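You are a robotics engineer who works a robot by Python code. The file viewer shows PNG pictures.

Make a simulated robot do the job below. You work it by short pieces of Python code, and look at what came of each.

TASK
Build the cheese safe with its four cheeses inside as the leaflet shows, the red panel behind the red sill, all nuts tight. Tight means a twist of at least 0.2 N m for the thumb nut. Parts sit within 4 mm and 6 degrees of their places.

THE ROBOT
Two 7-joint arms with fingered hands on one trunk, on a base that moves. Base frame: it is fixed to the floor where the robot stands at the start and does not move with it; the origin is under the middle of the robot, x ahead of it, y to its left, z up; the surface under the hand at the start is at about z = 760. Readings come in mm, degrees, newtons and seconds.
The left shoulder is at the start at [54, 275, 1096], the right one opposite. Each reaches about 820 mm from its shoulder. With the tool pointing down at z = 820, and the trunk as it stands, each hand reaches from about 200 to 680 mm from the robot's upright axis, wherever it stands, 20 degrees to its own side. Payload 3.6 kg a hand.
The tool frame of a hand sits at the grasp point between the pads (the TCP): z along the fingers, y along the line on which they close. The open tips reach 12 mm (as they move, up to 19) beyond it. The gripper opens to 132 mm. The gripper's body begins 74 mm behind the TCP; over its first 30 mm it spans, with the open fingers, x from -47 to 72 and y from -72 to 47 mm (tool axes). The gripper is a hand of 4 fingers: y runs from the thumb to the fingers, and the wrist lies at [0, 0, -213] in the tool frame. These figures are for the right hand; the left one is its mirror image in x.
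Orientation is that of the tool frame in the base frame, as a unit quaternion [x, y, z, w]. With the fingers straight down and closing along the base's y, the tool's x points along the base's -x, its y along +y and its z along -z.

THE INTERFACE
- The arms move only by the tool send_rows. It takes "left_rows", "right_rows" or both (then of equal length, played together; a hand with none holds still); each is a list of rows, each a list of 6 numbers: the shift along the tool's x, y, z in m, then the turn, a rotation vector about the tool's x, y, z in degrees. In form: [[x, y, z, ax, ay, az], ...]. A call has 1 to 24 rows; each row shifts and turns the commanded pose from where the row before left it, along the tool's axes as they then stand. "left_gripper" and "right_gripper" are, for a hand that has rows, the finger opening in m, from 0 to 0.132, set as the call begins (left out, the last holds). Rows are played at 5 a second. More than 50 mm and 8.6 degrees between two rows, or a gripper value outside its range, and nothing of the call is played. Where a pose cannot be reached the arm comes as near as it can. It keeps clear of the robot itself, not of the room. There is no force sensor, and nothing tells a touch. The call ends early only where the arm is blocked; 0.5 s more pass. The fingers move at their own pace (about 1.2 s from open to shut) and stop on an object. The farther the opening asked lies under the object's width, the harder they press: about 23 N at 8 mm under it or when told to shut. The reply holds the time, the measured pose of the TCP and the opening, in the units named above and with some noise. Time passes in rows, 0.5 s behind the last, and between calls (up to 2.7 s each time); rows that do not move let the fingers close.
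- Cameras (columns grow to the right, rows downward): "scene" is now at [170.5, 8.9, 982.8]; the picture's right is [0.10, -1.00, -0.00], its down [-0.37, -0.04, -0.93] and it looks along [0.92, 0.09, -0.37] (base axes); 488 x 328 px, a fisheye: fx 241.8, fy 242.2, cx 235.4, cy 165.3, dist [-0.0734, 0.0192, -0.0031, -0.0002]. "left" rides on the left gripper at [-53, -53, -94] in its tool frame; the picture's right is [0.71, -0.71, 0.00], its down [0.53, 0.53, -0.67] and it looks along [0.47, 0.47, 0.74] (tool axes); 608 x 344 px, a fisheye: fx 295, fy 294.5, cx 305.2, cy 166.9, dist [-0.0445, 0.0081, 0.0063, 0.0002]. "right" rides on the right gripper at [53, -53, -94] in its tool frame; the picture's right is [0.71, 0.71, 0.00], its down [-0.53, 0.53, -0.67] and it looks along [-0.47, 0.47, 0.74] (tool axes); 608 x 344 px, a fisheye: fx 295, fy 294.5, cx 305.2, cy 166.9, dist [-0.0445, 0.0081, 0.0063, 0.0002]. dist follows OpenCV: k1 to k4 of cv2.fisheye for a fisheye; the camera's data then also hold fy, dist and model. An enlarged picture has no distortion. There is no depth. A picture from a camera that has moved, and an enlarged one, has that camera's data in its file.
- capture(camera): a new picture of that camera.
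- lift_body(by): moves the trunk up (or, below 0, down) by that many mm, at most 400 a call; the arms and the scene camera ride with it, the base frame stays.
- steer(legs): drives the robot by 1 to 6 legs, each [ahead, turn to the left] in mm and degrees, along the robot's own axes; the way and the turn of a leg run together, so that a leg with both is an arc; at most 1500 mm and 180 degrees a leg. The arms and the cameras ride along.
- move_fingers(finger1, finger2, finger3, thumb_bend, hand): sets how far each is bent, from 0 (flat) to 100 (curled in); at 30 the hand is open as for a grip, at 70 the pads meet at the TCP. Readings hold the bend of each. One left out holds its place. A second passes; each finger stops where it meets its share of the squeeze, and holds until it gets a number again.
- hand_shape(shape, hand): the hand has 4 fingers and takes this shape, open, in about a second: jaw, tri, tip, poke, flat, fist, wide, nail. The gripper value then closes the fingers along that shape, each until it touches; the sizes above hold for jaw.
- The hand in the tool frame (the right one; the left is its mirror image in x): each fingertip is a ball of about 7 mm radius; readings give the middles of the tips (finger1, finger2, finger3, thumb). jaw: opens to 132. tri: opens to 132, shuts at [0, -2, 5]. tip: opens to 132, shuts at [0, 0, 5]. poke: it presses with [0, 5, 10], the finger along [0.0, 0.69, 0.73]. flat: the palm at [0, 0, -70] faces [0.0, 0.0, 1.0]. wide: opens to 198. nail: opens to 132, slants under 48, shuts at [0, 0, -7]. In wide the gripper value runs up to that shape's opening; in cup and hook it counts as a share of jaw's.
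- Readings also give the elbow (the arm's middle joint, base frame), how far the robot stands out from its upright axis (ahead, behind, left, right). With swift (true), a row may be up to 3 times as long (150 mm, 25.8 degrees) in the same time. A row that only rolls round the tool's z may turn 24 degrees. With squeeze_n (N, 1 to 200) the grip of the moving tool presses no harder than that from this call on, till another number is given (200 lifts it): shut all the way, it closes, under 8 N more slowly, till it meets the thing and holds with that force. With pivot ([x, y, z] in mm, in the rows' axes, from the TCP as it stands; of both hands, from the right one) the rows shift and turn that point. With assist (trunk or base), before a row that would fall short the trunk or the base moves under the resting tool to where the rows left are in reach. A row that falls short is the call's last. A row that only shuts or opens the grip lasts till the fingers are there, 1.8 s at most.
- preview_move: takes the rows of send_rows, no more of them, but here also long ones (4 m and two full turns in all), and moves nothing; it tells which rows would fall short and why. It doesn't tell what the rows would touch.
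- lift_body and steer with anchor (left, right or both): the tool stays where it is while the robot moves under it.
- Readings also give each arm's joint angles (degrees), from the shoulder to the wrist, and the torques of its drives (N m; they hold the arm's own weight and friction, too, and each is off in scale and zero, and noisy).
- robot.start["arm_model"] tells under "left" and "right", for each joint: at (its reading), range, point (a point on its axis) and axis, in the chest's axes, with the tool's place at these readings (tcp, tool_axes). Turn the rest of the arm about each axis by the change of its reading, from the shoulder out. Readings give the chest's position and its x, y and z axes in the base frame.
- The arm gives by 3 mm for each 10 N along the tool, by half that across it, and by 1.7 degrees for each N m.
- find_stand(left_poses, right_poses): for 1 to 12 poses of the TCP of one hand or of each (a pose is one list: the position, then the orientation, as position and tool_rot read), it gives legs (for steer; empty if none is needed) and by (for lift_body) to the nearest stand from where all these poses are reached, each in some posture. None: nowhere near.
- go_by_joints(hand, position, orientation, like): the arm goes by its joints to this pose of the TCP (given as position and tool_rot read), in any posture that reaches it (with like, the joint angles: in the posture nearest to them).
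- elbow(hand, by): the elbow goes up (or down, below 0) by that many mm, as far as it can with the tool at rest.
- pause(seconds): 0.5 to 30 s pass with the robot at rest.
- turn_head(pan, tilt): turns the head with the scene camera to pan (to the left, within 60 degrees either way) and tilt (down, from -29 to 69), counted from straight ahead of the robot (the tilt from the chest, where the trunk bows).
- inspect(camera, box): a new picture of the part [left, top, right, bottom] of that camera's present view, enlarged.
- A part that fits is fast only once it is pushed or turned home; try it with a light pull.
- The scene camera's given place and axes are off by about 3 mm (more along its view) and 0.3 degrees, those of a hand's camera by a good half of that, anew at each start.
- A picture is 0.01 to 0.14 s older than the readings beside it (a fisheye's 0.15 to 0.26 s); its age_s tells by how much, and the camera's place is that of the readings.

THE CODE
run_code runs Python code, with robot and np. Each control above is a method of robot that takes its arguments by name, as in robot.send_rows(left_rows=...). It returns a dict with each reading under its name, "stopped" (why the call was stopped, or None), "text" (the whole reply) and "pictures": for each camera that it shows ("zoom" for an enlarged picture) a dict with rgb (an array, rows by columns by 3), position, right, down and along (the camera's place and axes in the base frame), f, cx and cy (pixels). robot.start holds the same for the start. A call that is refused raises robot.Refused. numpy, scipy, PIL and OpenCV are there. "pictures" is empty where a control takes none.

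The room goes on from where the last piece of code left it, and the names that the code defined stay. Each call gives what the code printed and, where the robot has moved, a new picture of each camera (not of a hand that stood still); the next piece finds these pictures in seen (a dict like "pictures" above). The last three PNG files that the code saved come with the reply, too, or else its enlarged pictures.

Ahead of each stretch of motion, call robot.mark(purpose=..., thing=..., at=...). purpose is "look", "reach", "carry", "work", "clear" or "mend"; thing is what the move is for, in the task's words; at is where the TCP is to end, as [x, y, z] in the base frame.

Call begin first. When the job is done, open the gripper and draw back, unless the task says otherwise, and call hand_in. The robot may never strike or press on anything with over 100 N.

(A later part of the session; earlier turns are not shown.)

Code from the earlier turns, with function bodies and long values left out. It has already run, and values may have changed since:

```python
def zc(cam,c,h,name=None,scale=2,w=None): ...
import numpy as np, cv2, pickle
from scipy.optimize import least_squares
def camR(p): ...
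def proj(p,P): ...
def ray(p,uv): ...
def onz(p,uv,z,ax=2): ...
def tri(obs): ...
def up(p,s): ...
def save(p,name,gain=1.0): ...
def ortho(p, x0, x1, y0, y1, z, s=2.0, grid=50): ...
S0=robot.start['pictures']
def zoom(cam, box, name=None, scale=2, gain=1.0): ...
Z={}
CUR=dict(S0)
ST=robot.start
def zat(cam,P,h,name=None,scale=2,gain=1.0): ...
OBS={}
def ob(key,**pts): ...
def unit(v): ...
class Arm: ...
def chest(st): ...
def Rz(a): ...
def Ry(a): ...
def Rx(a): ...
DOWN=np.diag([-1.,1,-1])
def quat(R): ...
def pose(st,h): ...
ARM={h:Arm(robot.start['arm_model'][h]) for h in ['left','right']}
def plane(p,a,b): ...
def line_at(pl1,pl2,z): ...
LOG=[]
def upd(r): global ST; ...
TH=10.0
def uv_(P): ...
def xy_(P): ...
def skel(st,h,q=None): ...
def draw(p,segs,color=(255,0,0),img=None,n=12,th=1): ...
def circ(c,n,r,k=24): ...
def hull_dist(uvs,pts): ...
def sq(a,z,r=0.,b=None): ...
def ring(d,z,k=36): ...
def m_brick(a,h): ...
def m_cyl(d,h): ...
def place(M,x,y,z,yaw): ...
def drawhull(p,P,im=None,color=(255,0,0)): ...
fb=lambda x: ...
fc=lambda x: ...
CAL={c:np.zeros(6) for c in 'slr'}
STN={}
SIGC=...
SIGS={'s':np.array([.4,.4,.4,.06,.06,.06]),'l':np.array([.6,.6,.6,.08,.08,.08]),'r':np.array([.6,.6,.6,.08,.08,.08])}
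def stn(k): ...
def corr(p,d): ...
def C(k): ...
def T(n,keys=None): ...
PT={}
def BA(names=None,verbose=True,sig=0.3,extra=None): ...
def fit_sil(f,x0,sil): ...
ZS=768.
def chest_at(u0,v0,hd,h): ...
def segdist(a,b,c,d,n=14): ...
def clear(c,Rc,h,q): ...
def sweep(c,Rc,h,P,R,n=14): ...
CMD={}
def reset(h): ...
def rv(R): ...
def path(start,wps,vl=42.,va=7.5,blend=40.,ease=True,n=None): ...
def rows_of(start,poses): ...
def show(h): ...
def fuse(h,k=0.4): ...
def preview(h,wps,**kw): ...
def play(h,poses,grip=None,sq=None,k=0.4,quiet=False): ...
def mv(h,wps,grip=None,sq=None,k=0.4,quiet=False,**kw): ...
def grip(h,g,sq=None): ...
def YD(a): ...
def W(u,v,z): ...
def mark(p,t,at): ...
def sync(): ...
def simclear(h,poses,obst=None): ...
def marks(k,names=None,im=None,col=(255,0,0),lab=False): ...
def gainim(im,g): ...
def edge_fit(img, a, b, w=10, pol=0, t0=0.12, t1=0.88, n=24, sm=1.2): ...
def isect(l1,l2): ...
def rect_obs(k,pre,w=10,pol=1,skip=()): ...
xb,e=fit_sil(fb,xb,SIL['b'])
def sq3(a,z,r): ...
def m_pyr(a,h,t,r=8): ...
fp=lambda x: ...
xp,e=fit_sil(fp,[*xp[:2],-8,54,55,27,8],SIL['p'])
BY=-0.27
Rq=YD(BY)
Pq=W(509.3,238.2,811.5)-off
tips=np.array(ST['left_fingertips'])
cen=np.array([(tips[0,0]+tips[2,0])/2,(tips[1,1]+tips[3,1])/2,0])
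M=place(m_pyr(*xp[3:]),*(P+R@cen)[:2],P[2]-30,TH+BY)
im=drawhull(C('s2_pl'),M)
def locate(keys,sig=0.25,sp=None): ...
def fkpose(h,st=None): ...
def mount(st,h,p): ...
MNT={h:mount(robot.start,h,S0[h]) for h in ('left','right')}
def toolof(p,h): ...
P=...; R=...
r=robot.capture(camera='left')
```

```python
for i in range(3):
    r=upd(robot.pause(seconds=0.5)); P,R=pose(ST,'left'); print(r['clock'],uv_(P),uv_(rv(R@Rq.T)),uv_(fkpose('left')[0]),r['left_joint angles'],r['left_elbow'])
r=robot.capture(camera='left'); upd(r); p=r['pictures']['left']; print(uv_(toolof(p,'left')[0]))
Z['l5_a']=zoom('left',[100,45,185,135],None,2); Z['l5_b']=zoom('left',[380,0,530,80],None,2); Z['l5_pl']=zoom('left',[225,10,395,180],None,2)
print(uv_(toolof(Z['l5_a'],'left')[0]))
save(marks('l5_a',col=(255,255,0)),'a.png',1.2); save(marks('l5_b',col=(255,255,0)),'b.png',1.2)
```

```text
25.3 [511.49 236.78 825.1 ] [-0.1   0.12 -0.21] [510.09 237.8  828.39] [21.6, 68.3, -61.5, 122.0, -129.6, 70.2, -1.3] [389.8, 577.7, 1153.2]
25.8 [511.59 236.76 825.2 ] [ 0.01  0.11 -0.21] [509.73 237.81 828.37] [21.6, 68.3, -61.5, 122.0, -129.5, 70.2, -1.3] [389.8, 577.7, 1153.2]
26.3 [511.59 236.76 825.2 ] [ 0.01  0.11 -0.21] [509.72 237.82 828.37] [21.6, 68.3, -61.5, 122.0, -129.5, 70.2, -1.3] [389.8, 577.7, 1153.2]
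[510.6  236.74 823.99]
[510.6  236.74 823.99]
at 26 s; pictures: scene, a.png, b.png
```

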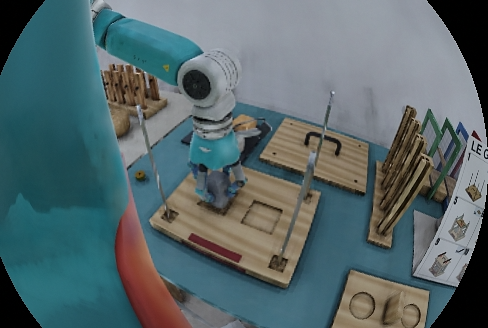

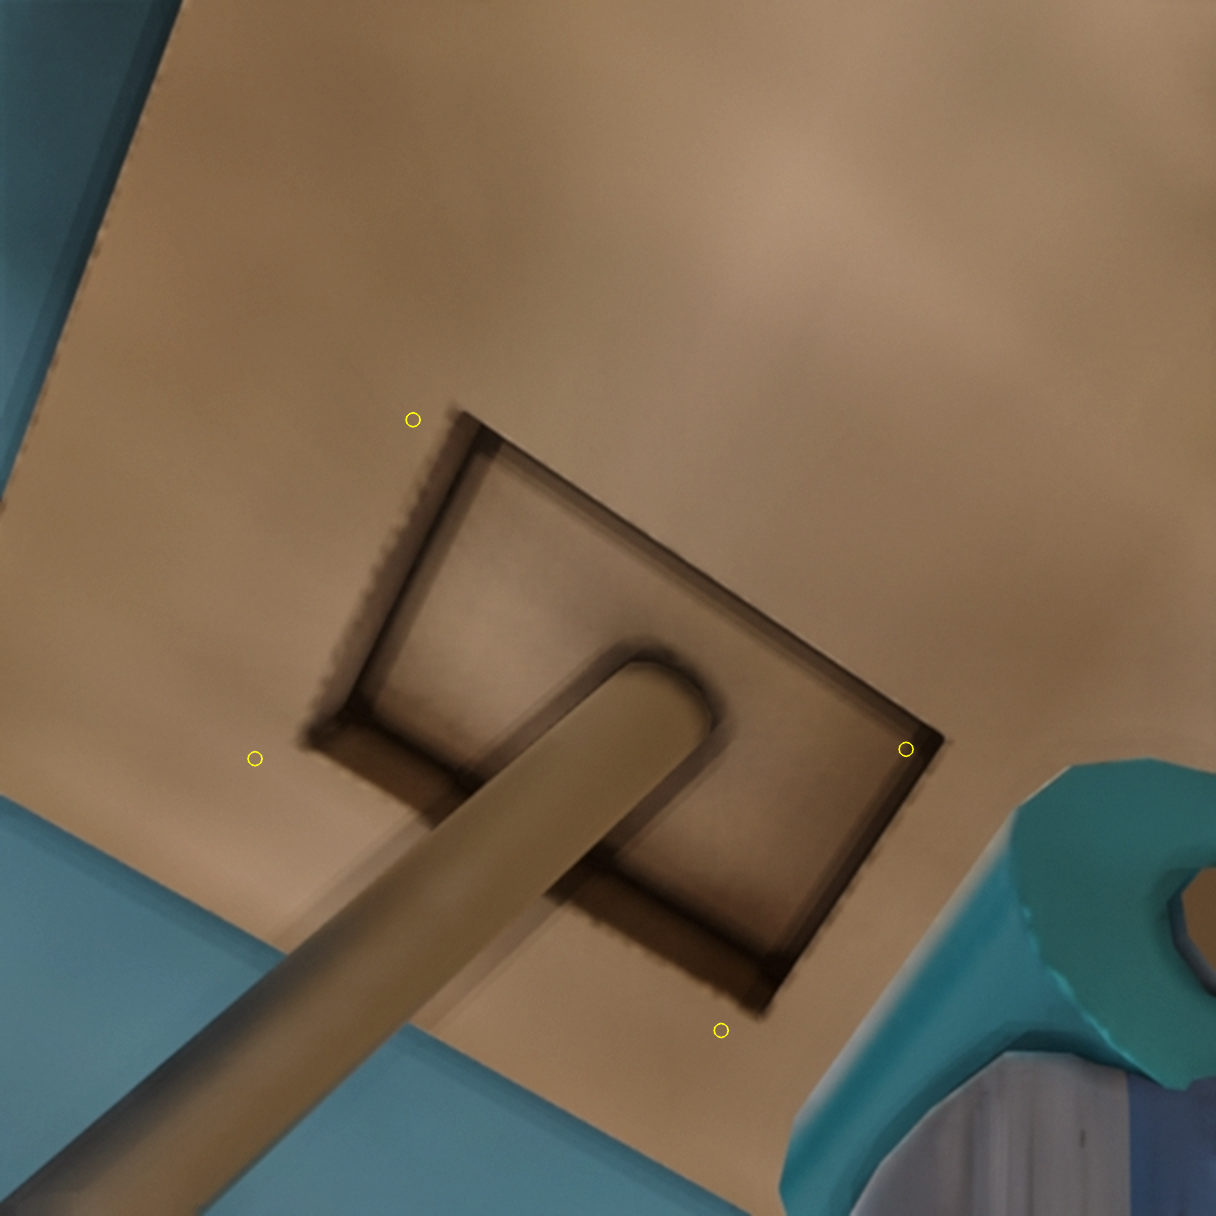

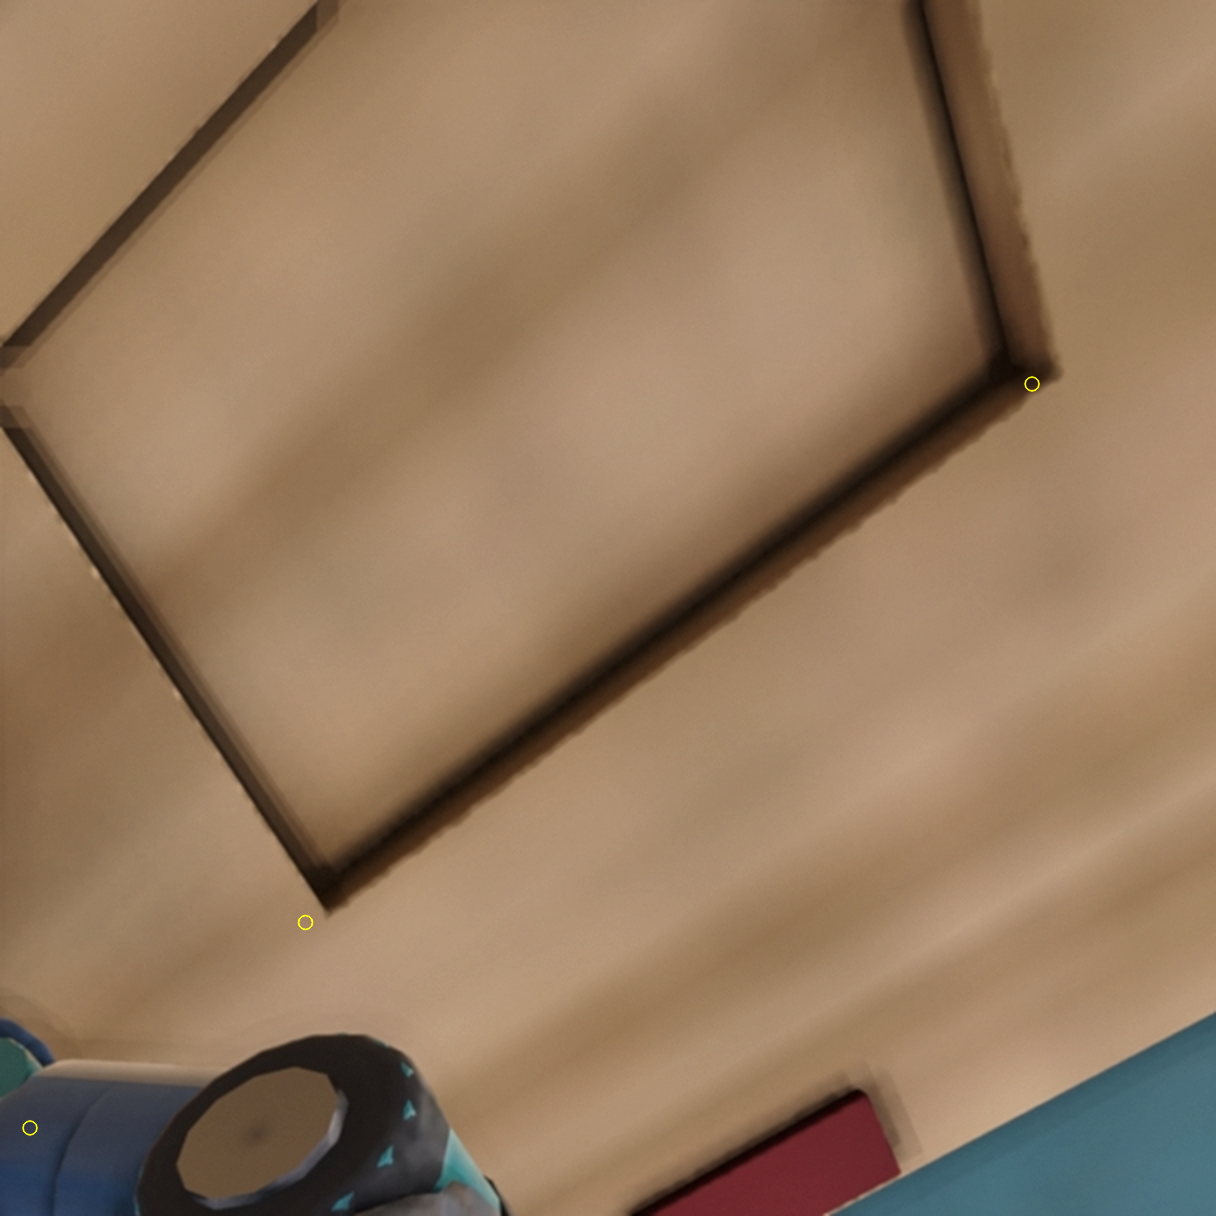

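```python
ob('l5_a',sBL_BR=(456,406),sBL_FR=(946,740),sBL_FL=(762,1019),sBL_BL=(299,746))
ob('l5_b',pR_FR=(1061,377),pR_FL=(329,913))
ob('l5_pl',pL_BR=(604,179))
SIGS['l']=np.array([.9,.9,.9,.1,.1,.1]); SIGS['r']=SIGS['l'].copy()
ob('s2_pl',pL_FL=(184,654),pL_FR=(592,824),pL_BR=(800,494),pR_FL=(833,928))
BA()
print({k:STN[stn(k)] for k in ['l0_base','l1_base','l2_base','l5_a','s0_baseR','s1_base','s2_base','s2_pl']})
for pre in ['pL_','pR_','sFR_','sFL_','sBL_','sBR_']: print(pre,uv_(np.mean([PT[pre+s] for s in ('FR','BR','BL','FL')],0)))
f=lambda x: place(m_pyr(*xp[3:]),*x)
x,e=fit_sil(f,[*M.mean(0)[:2],795,10],{'l5_pl':[(580,356),(485,410),(400,495),(680,403),(780,520),(116,880),(170,1050),(1005,990),(965,1120)],'s2_pl':[(462,137),(560,163),(400,192),(680,270),(520,691),(578,701),(625,668),(680,580),(420,649)]}); print(uv_(x[:3]),x[3]-TH,e)
```

```text
s [ 0.33  3.18 -0.09 -0.13  0.05 -0.07] +- [0.77 1.03 0.8  0.09 0.09 0.07]
l [-0.7   0.41 -0.71  0.07 -0.01  0.04] +- [0.84 0.84 0.99 0.08 0.08 0.08]
r [ 0.13 -0.06 -0.32  0.01  0.08  0.02] +- [0.93 0.87 1.09 0.09 0.09 0.09]
rms 0.399735643776666 max station [1.49 0.5  0.26 0.11 0.05 0.04]
{'l0_base': array([ 0.03, -0.04, -0.19, -0.02,  0.03, -0.02]), 'l1_base': array([ 0.05,  0.01,  0.26, -0.01, -0.  ,  0.02]), 'l2_base': array([ 0.66, -0.18, -0.17,  0.11,  0.01,  0.04]), 'l5_a': array([-1.49,  0.5 , -0.11, -0.02, -0.05, -0.  ]), 's0_baseR': array([-0.02,  0.07,  0.01, -0.  , -0.01, -0.01]), 's1_base': array([-0.04, -0.12,  0.1 ,  0.02, -0.01, -0.03]), 's2_base': array([ 0.06,  0.05, -0.02, -0.01,  0.02,  0.02]), 's2_pl': array([ 0.02,  0.11, -0.1 , -0.02,  0.01,  0.01])}
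pL_ [509.2  237.96 785.74]
pR_ [508.69 142.06 785.54]
sFR_ [428.47  80.43 785.58]
sFL_ [429.44 300.38 785.9 ]
sBL_ [589.29 299.55 785.97]
sBR_ [588.27  79.67 785.65]
[511.74 237.78 797.07] 0.3832201588794284 0.549283578208374
at 26 s; pictures: none, as the robot has not moved
```

```python
def rel(h,du=0,dv=0,dz=0,yaw=0): P,R=CMD[h]; return P+xy_([du,dv,dz]),Rz(yaw)@R
mv('left',[rel('left',-2.5,.2,-7),(*rel('left',-2.5,.2,-15.8,),5)],vl=6,k=0)
mark('clear','the grey pyramid cheese',CMD['left'][0]+[0,0,260])
grip('left',60)
Rb=Rz(xb[2]+90)@DOWN; Pb=np.array([xb[0],xb[1],768+16+5]); P0,R0=CMD['left']
wps=[(P0+[0,0,40],R0,25),(np.r_[P0[:2],1065],R0),(np.r_[Pb[:2],1065],Rb),(Pb+[0,0,55],Rb)]
print(preview('left',wps+[(Pb,Rb)])); simclear('left',path(CMD['left'],wps+[(Pb,Rb)]))
```

```text
left t=27 uv [506.9 236.6 813.3] d_uv [-0.4 -0.6  3.9] d_rot [-0.06  0.07 -0.13] gap 41.1 elbow [ 483.  499. 1145.] q [  21.   67.  -62.  120. -131.   69.   -1.] tq [6.77, 6.63, 3.86, 1.69, 0.2, -0.19, 0.18]
left t=29 uv [506.2 237.3 812.3] d_uv [-1.   0.1  2.9] d_rot [ 0.05  0.06 -0.13] gap 59.4 elbow [ 482.  498. 1144.] q [  21.   67.  -62.  120. -132.   69.   -1.] tq [7.96, 6.29, 4.34, 2.06, 0.22, -0.02, 0.2]
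  tips [[-36.9, 0.6, 4.3], [0.0, 36.4, 5.0], [35.8, 0.0, 4.3], [0.4, -36.9, 6.0]] bend [52.0, 52.0, 52.0, 52.0]
every row is in reach
left fingertips at the last pose, as now bent (base frame): [[721.0, 478.0, 785.0], [687.0, 439.0, 785.0], [724.0, 405.0, 785.0], [759.0, 443.0, 784.0]]
min clearance 32, max ik err 0.0 last q [  41.   50.  -53.   42. -102.   65.   16.] elbow [ 541.  384. 1135.]
at 29 s; pictures: scene, left
```

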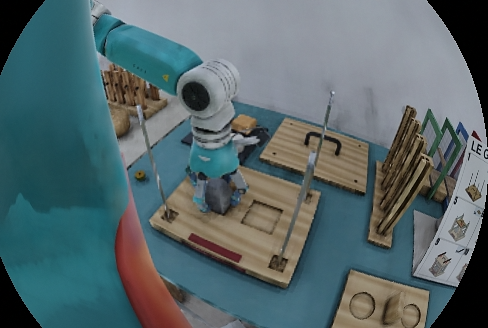

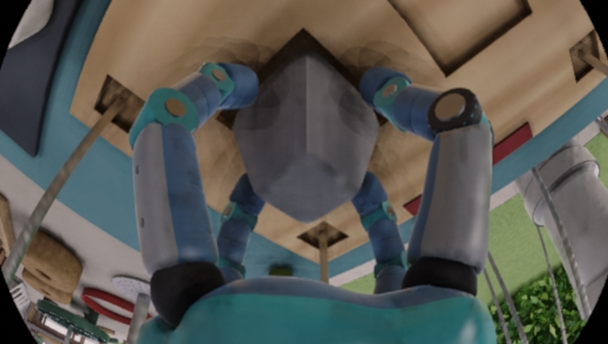

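```python
sync()
Z['l6_a']=zoom('left',[85,55,170,140],None,2); Z['l6_b']=zoom('left',[380,0,540,90],None,2); Z['l6_pl']=zoom('left',[225,10,395,180],None,2)
def sheet(ims,name,g=1.25,s=0.5):
    ims=[cv2.resize(i,None,fx=s*1216/i.shape[0],fy=s*1216/i.shape[0],interpolation=cv2.INTER_AREA) for i in ims]; save(np.concatenate(ims,1),name,g)
print(uv_(toolof(Z['l6_a'],'left')[0]))
save(marks('l6_a',col=(255,255,0)),'a.png',1.2); save(marks('l6_b',col=(255,255,0)),'b.png',1.2); save(marks('l6_pl',col=(255,255,0)),'c.png',1.2)
```

```text
[507.3  236.71 810.74]
at 29 s; pictures: a.png, b.png, c.png
```

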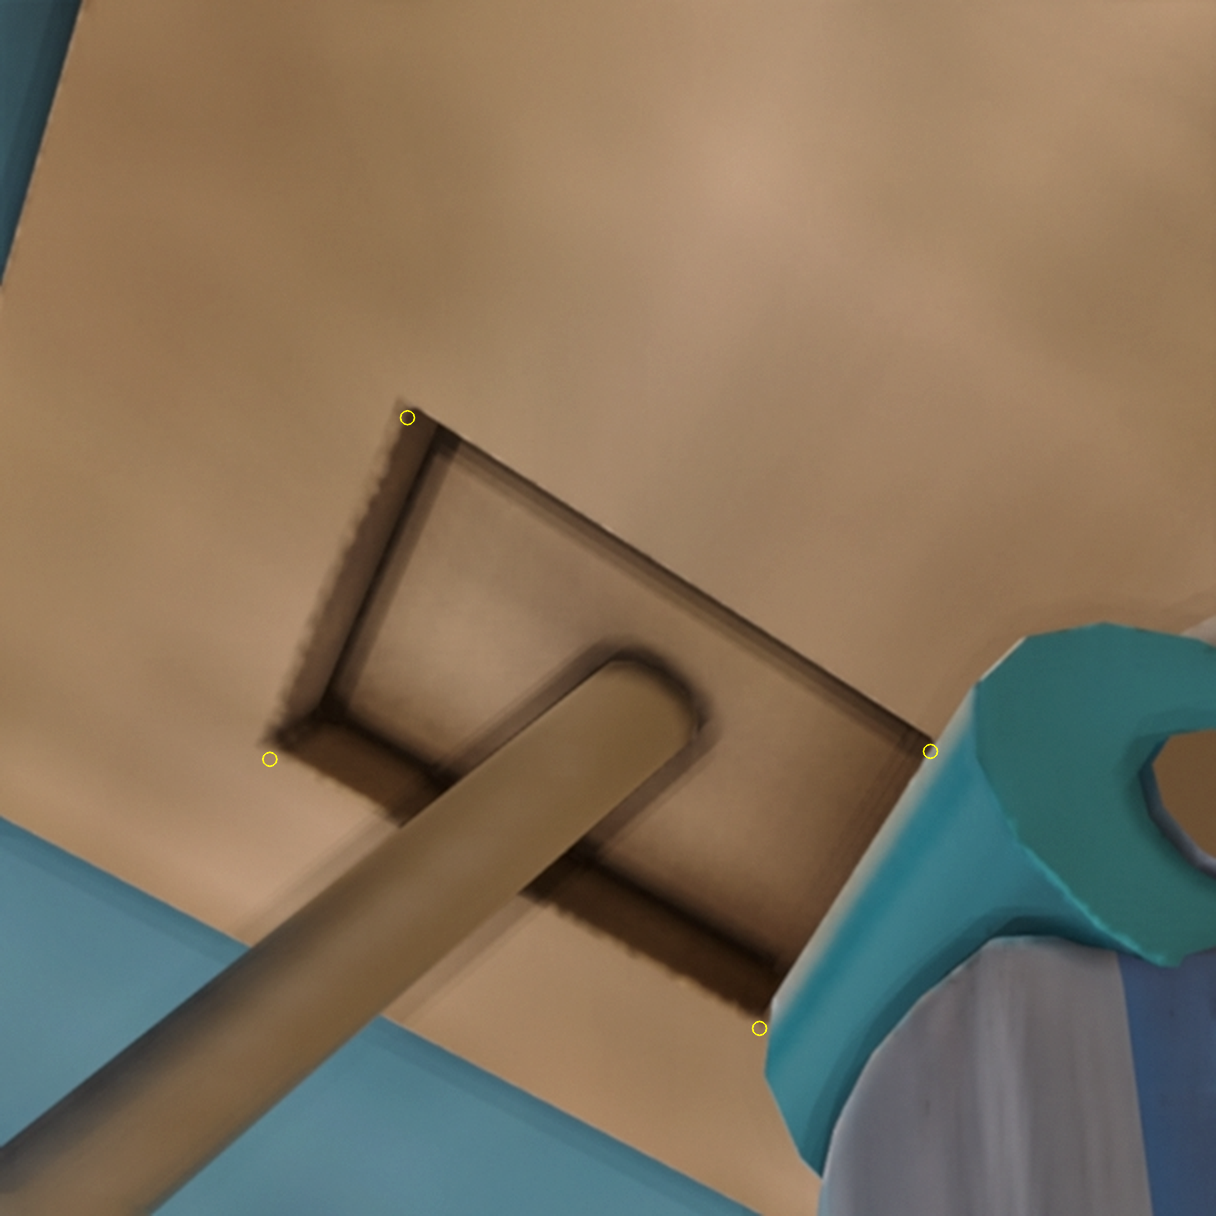

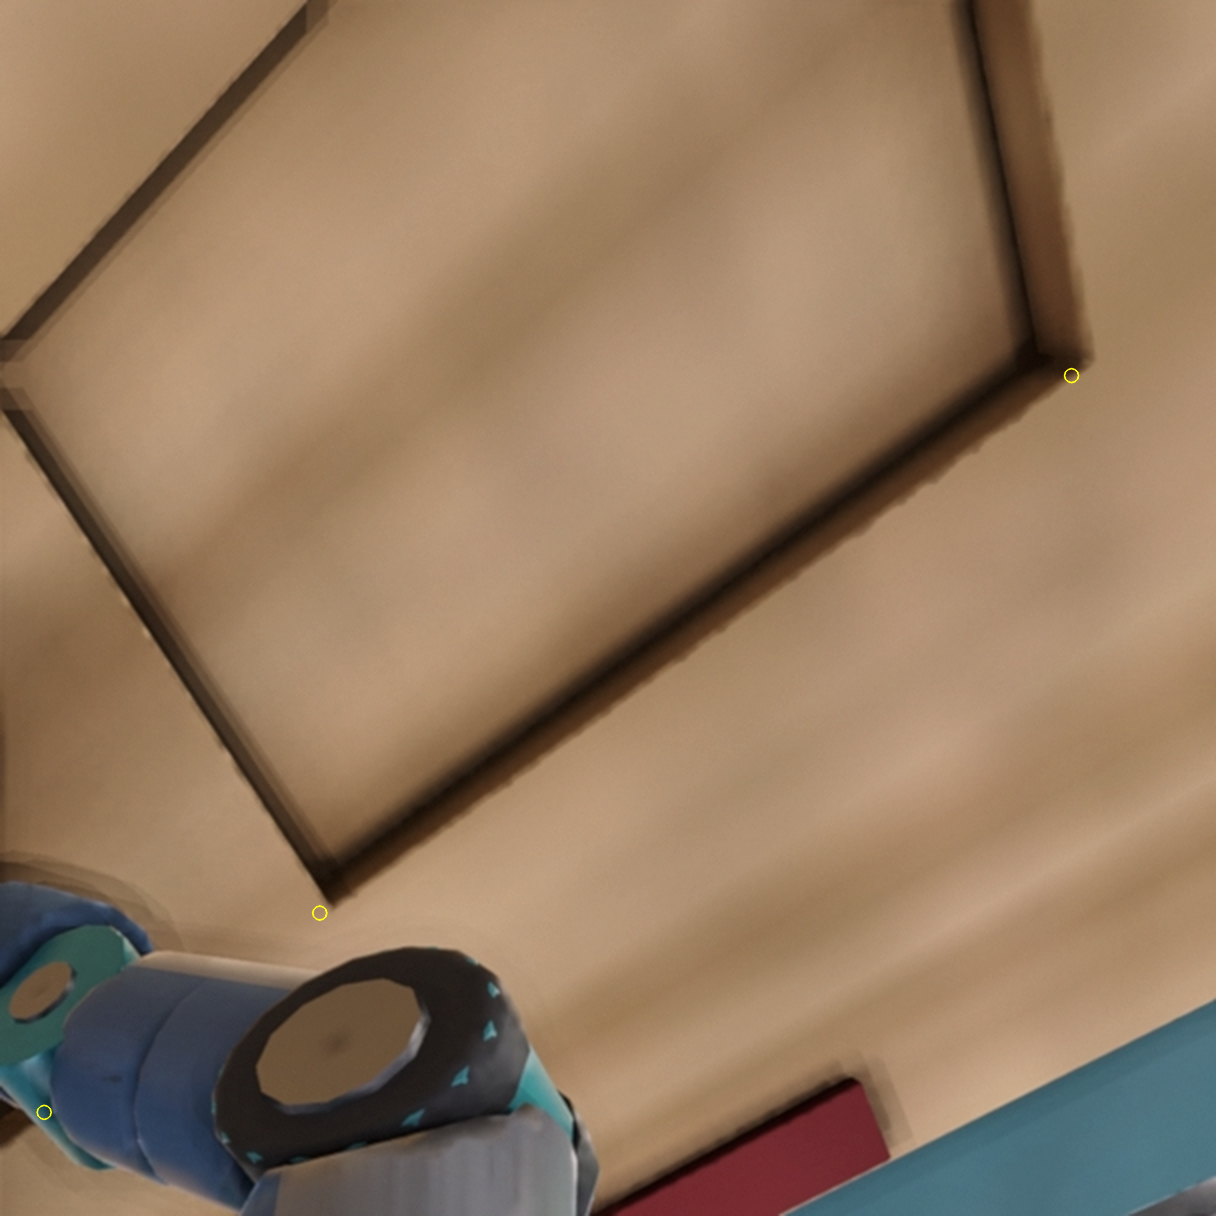

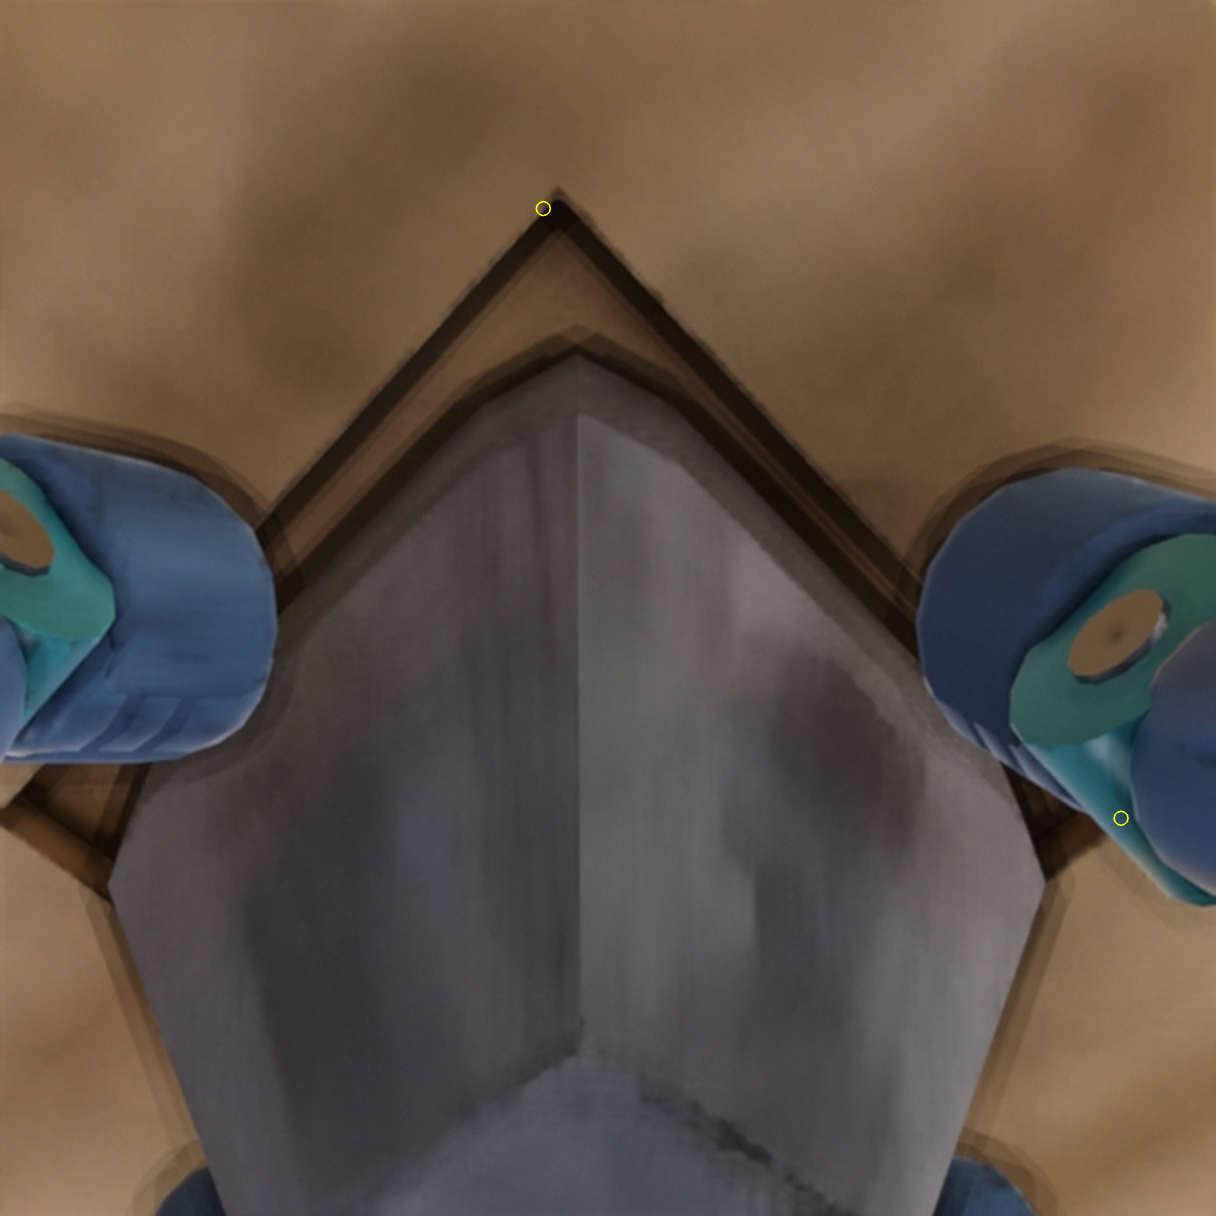

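```python
ob('l6_a',sBL_BR=(400,400),sBL_FR=(938,742),sBL_BL=(262,742))
ob('l6_b',pR_FR=(1094,360),pR_FL=(334,907))
ob('l6_pl',pL_BR=(559,195))
locate(['l6_a','l6_b','l6_pl']); locate(['l5_a','l5_b','l5_pl'])
print('true move',uv_(C('l6_a')['position']-C('l5_a')['position']),'given',uv_(Z['l6_a']['position']-Z['l5_a']['position']))
x,e=fit_sil(lambda x: place(m_pyr(*xp[3:]),*x),[*W(509,238,0)[:2],782,10],{'l6_pl':[(577,354),(480,408),(380,510),(680,403),(780,510),(109,886),(160,1040),(1045,880),(985,1060),(1010,790),(140,800)]}); print(uv_(x[:3]),x[3]-TH,e)
mark('reach','the orange cheese',Pb)
mv('left',wps[:2],blend=20,k=0,quiet=True)
mv('left',wps[2:],grip=66,blend=60,k=.3)
```

```text
locate ['l6_a', 'l6_b', 'l6_pl'] [-0.97  0.38  1.04 -0.    0.05 -0.02] rms 0.52
locate ['l5_a', 'l5_b', 'l5_pl'] [-1.52  0.5  -0.11 -0.02 -0.04  0.  ] rms 0.33
true move [ -4.29  -0.32 -14.33] given [ -3.42  -0.41 -13.4 ]
[507.49 238.46 783.14] -0.9834411812618633 0.738826424048374
left t=35 uv [786.6 309.6 846.5] d_uv [-1.8  1.9  2.5] d_rot [-0.16  0.02  0.16] gap 65.3 elbow [ 533.  422. 1151.] q [  37.   56.  -43.   57. -108.   74.   23.] tq [12.53, 8.91, 4.54, 0.6, 0.12, -0.12, 0.18]
at 35 s; pictures: scene, left
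```

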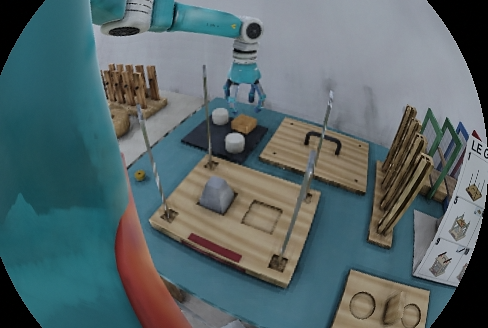

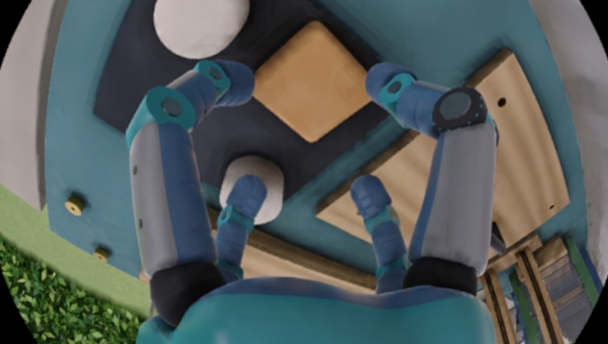

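```python
sync()
Z['l7_b']=zoom('left',[240,10,390,150],None,2); save(drawhull(C('l7_b'),fb(xb)),'a.png',1.1)
print(uv_(toolof(Z['l7_b'],'left')[0]),uv_(CMD['left'][0]),uv_(Pb))
```

```text
[789.18 308.68 845.08] [787.85 308.31 844.75] [788.37 307.75 789.  ]
at 35 s; pictures: a.png
```

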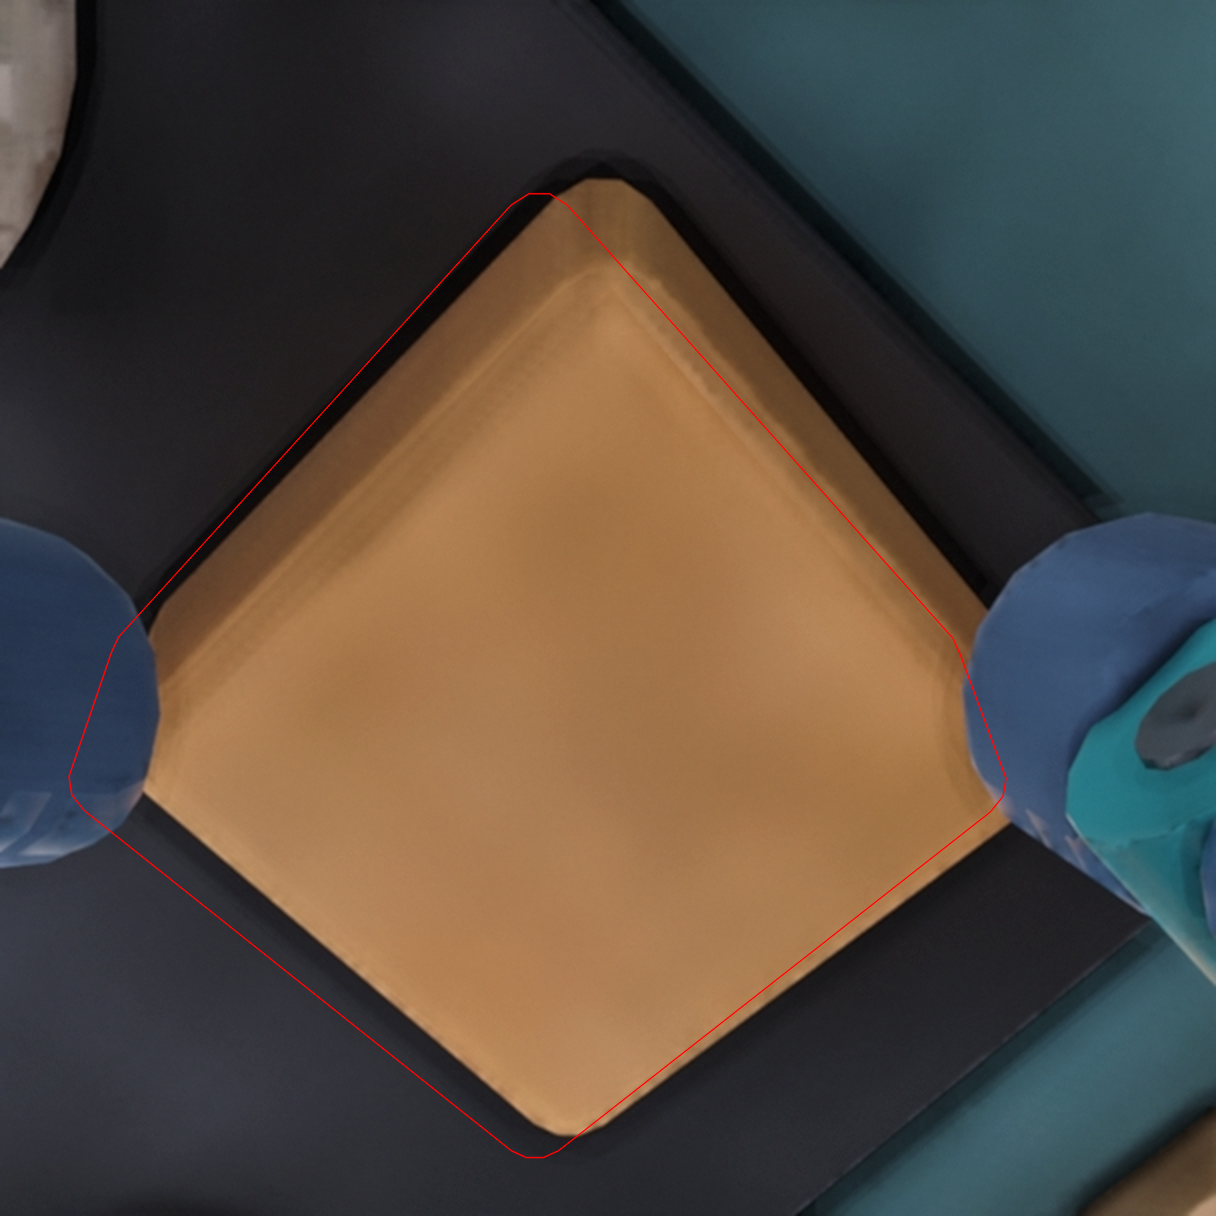

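```python
MNT['left']=(np.array([-53.3,-53.3,-93.8]),MNT['left'][1]); MNT['right']=(np.array([53.5,-54.,-93.8]),MNT['right'][1])
def toolC(k):
    h={'l':'left','r':'right'}[k[0]]; return toolof(corr(Z[k],STN.get(stn(k),np.zeros(6))),h)
def adopt(k):
    h={'l':'left','r':'right'}[k[0]]; P,R=toolC(k); print('adopt',uv_(P-CMD[h][0]),uv_(rv(R@CMD[h][1].T))); CMD[h]=(P,R)
x,e=fit_sil(lambda x: place(m_brick(xb[3],xb[4]),x[0],x[1],ZS,x[2]),xb[:3],{'l7_b':[(500,250),(250,513),(700,260),(930,540),(200,840),(480,1082),(680,1072),(950,870)]}); print(x,xb,e)
adopt('l7_b')
Rb=Rz(x[2]+90)@DOWN; Pb=np.array([x[0],x[1],768+18+5])+xy_([0,-1,0])
simclear('left',path(CMD['left'],[(Pb,Rb)]))
mv('left',[(Pb+[0,0,30],Rb),(Pb,Rb,15)],grip=62,vl=20,k=0)
grip('left',0,sq=8)
```

```text
[727.08 438.73   1.57] [722.96 439.98   2.92  53.65  26.65] 0.15483846320057798
adopt [1.77 0.74 1.03] [-0.09 -0.14  0.18]
min clearance 39, max ik err 0.0 last q [  40.   48.  -45.   41. -110.   68.   14.] elbow [ 538.  379. 1125.]
left t=37 uv [790.2 305.1 789.5] d_uv [-2.   0.3 -1.5] d_rot [0.03 0.16 0.05] gap 61.4 elbow [ 537.  380. 1124.] q [  39.   48.  -45.   41. -109.   68.   14.] tq [14.25, 7.59, 3.58, 0.33, 0.22, -0.1, 0.13]
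left t=38 uv [790.2 305.  789.4] d_uv [-2.1  0.2 -1.6] d_rot [0.03 0.16 0.05] gap 50.8 elbow [ 537.  380. 1124.] q [  39.   48.  -45.   41. -109.   68.   14.] tq [13.68, 7.91, 3.79, 0.81, 0.2, -0.03, 0.22]
  tips [[-32.6, 0.5, 4.8], [0.5, 32.0, 4.7], [30.8, -0.1, 4.2], [0.3, -31.2, 5.0]] bend [54.0, 55.0, 56.0, 55.0]
at 38 s; pictures: scene, left
```

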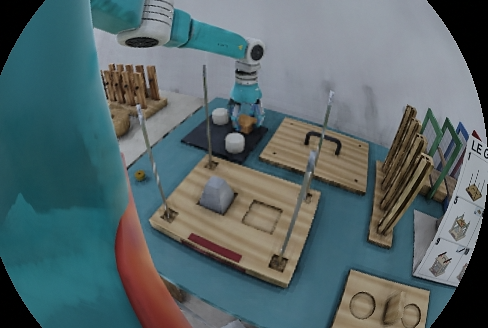

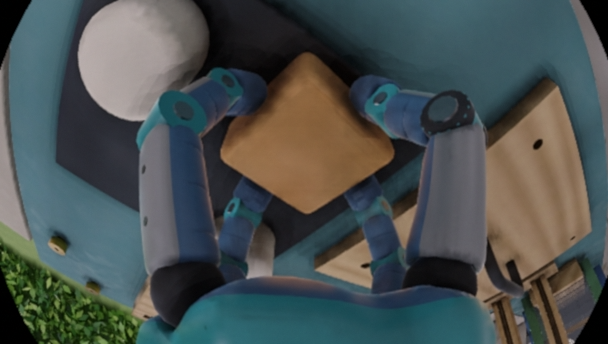

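```python
Rq=YD(90+BY); Pq=W(508.7,142.1,782+22.5)-Rq@np.array([-.9,.4,0]); P0,R0=CMD['left']
wps=[(P0+[0,0,30],R0,20),(np.r_[P0[:2],1075],R0),(np.r_[Pq[:2],1075],Rq),(Pq+[0,0,60],Rq),(Pq+[0,0,14],Rq,22)]
print(preview('left',wps)); simclear('left',path(CMD['left'],wps))
mark('carry','the orange cheese',Pq)
mv('left',wps[:3]+[(np.r_[Pq[:2],900],Rq)],blend=50,k=0)
simclear('left',path(CMD['left'],[(Pq,Rq)]))
```

```text
every row is in reach
left fingertips at the last pose, as now bent (base frame): [[469.0, 260.0, 813.0], [443.0, 222.0, 813.0], [480.0, 197.0, 813.0], [505.0, 233.0, 813.0]]
min clearance 35, max ik err 0.0 last q [  28.   51.  -60.  114. -132.   82.   92.] elbow [ 500.  424. 1095.]
left t=43 uv [506.9 139.9 897.8] d_uv [-2.2 -1.3 -2.2] d_rot [ 0.01  0.16 -0.16] gap 51.0 elbow [ 527.  430. 1137.] q [  35.   56.  -59.  125. -122.   88.   98.] tq [10.48, 5.31, 5.3, 2.2, 0.2, 0.08, 0.22]
min clearance 35, max ik err 0.0 last q [  30.   51.  -64.  112. -132.   78.   93.] elbow [ 505.  420. 1098.]
at 43 s; pictures: scene, left
```

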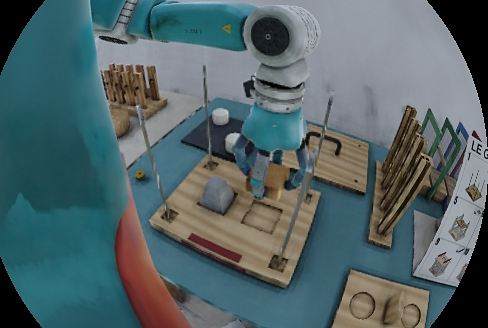

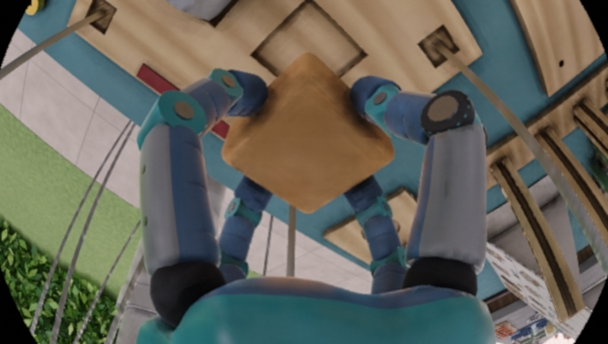

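```python
sync()
Z['l8_p']=zoom('left',[215,0,400,215],None,2); save(marks('l8_p',col=(255,255,0)),'a.png',1.2)
Z['l8_s']=zoom('left',[400,10,480,85],None,2); save(marks('l8_s',col=(255,255,0)),'b.png',1.2)
```

```text
at 43 s; pictures: a.png, b.png
```

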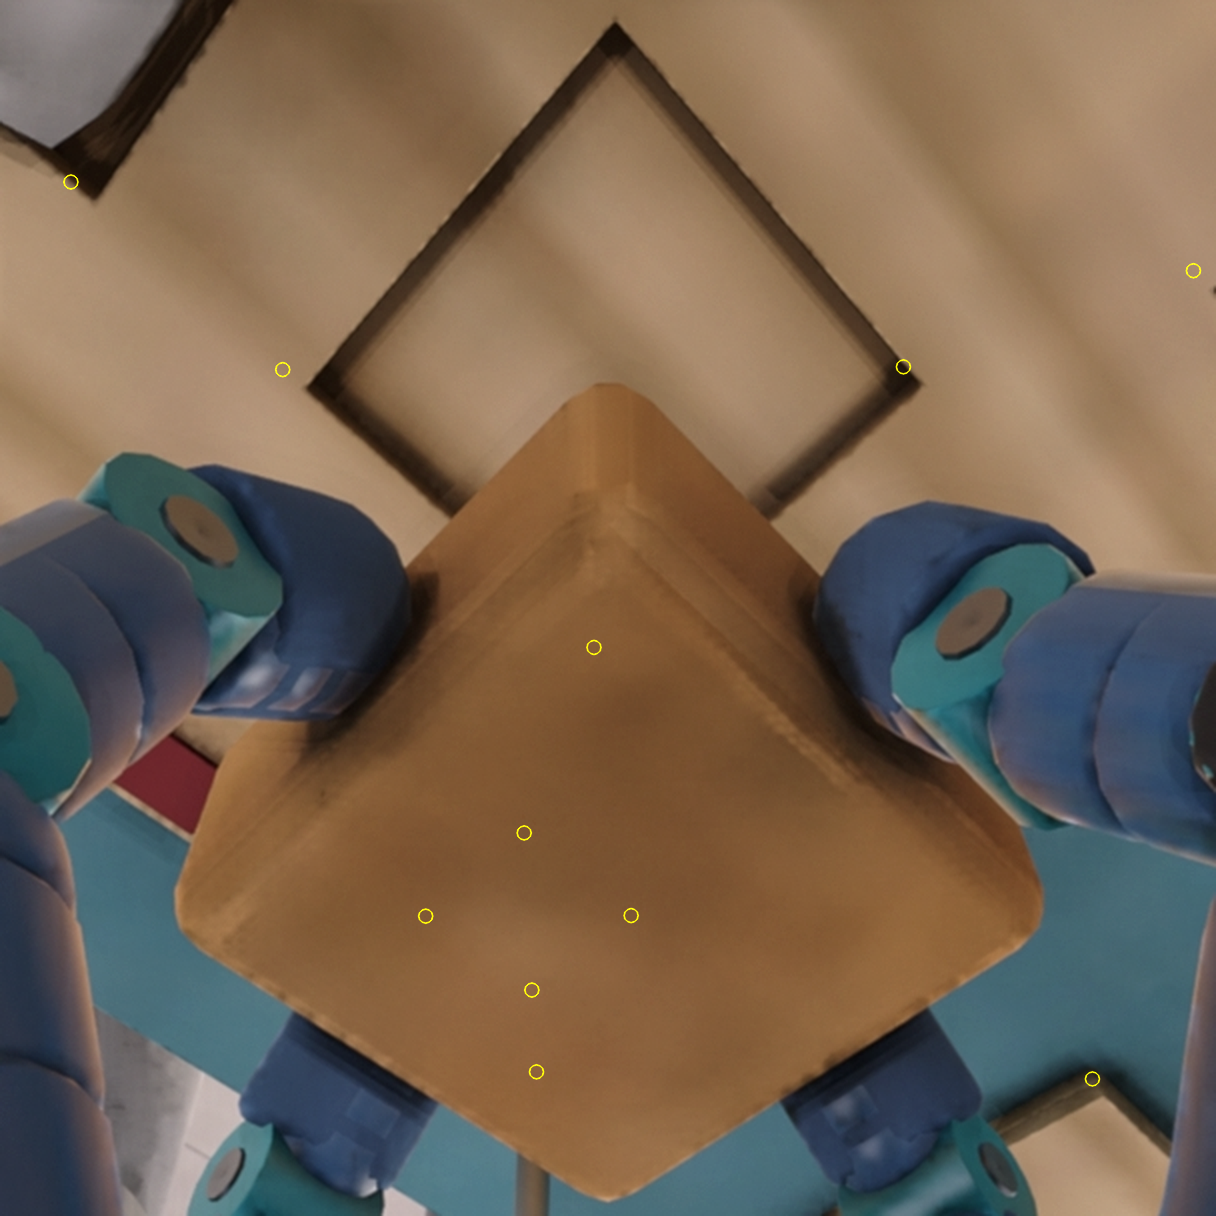

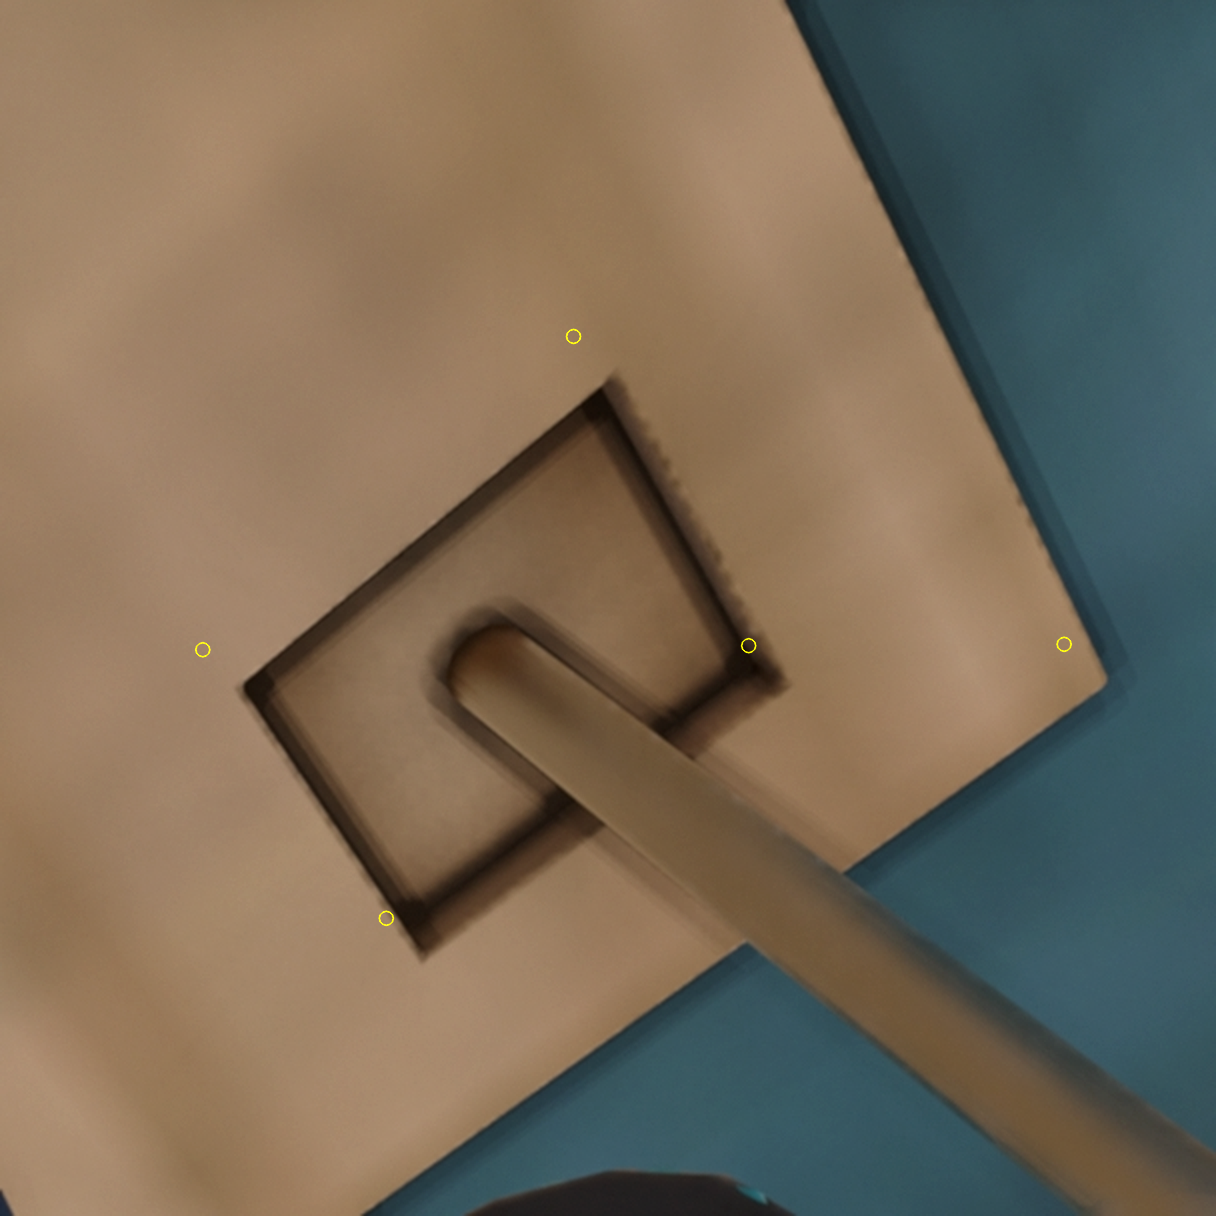

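```python
ob('l8_p',pR_BL=(616,20),pR_BR=(923,383),pR_FL=(305,387),pL_FR=(97,201))
ob('l8_s',sBR_BL=(615,372),sBR_BR=(792,684),sBR_FR=(423,963),sBR_FL=(240,687),bBR=(1109,682))
SIGC['l']=np.array([1.5,1.5,2,.15,.15,.15]); SIGC['r']=SIGC['l'].copy()
BA()
print({k:STN[stn(k)] for k in ['l0_base','l1_base','l2_base','l5_a','l6_a','l8_p']})
def cen(pre): return np.mean([PT[pre+s] for s in ('FR','BR','BL','FL')],0)
for pre in ['pL_','pR_','sFR_','sFL_','sBL_','sBR_']: print(pre,uv_(cen(pre)))
P,R=toolC('l8_p'); print(uv_(P))
x,e=fit_sil(lambda x: place(m_brick(xb[3],xb[4]),*x),[*P[:2],P[2]-22,10],{'l8_p':[(520,450),(440,533),(700,445),(790,545),(250,981),(520,1153),(700,1151),(980,975),(200,815),(1015,815)]}); print(uv_(x[:3]),x[3]-TH,e)
```

```text
s [ 0.86  3.    0.45 -0.1   0.14 -0.06] +- [0.73 1.11 0.82 0.08 0.09 0.08]
l [-1.13 -0.39 -1.26  0.13 -0.05  0.07] +- [0.72 0.88 0.99 0.08 0.08 0.09]
r [-0.48 -0.03 -0.72 -0.01  0.03  0.03] +- [1.13 1.04 1.23 0.1  0.1  0.1 ]
rms 0.416291168289635 max station [0.84 0.95 0.57 0.1  0.07 0.05]
{'l0_base': array([ 0.37,  0.06, -0.41, -0.03,  0.04, -0.01]), 'l1_base': array([ 0.32,  0.1 ,  0.25, -0.03,  0.01,  0.04]), 'l2_base': array([ 0.82,  0.02, -0.18,  0.1 ,  0.01,  0.05]), 'l5_a': array([-0.81,  0.33, -0.57, -0.01, -0.07,  0.  ]), 'l6_a': array([-0.3 ,  0.2 ,  0.55, -0.  ,  0.04, -0.01]), 'l8_p': array([-0.84, -0.95,  0.1 ,  0.04, -0.06, -0.05])}
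pL_ [510.21 236.74 785.91]
pR_ [509.61 140.91 785.73]
sFR_ [429.36  79.41 785.73]
sFL_ [430.56 299.21 785.98]
sBL_ [590.32 298.14 786.2 ]
sBR_ [589.01  78.41 786.01]
[506.57 139.59 897.18]
[506.77 139.89 875.59] -0.8028938113653759 0.11004652316043094
at 43 s; pictures: none, as the robot has not moved
```

```python
adopt('l8_p')
mv('left',[(*rel('left',2.8,1,-80,.5),25),(*rel('left',2.8,1,-94.3,.5),6)],k=0)
mark('clear','the orange cheese',CMD['left'][0]+[0,0,270])
grip('left',66)
Z['s2_pr']=zoom('scene',[195,165,290,245],None,2); save(marks('s2_pr',col=(255,255,0)),'a.png',1.3)
```

```text
adopt [-2.52 -1.6  -2.82] [-0.04  0.17 -0.24]
left t=45 uv [510.6 144.3 804.7] d_uv [1.2 3.7 1.8] d_rot [0.14 0.06 0.07] gap 51.0 elbow [ 505.  421. 1100.] q [  30.   51.  -65.  112. -132.   78.   93.] tq [9.85, 5.09, 4.54, 2.55, 0.19, 0.07, 0.18]
left t=46 uv [510.7 144.4 805.1] d_uv [1.4 3.8 2.2] d_rot [0.14 0.06 0.07] gap 65.9 elbow [ 505.  424. 1100.] q [  30.   51.  -65.  112. -132.   78.   93.] tq [10.08, 4.54, 4.32, 2.12, 0.22, 0.07, 0.16]
  tips [[-38.5, -1.0, 5.0], [0.3, 38.6, 4.5], [39.8, -0.2, 5.3], [0.4, -39.6, 5.4]] bend [50.0, 50.0, 50.0, 50.0]
at 46 s; pictures: scene, left, a.png
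```

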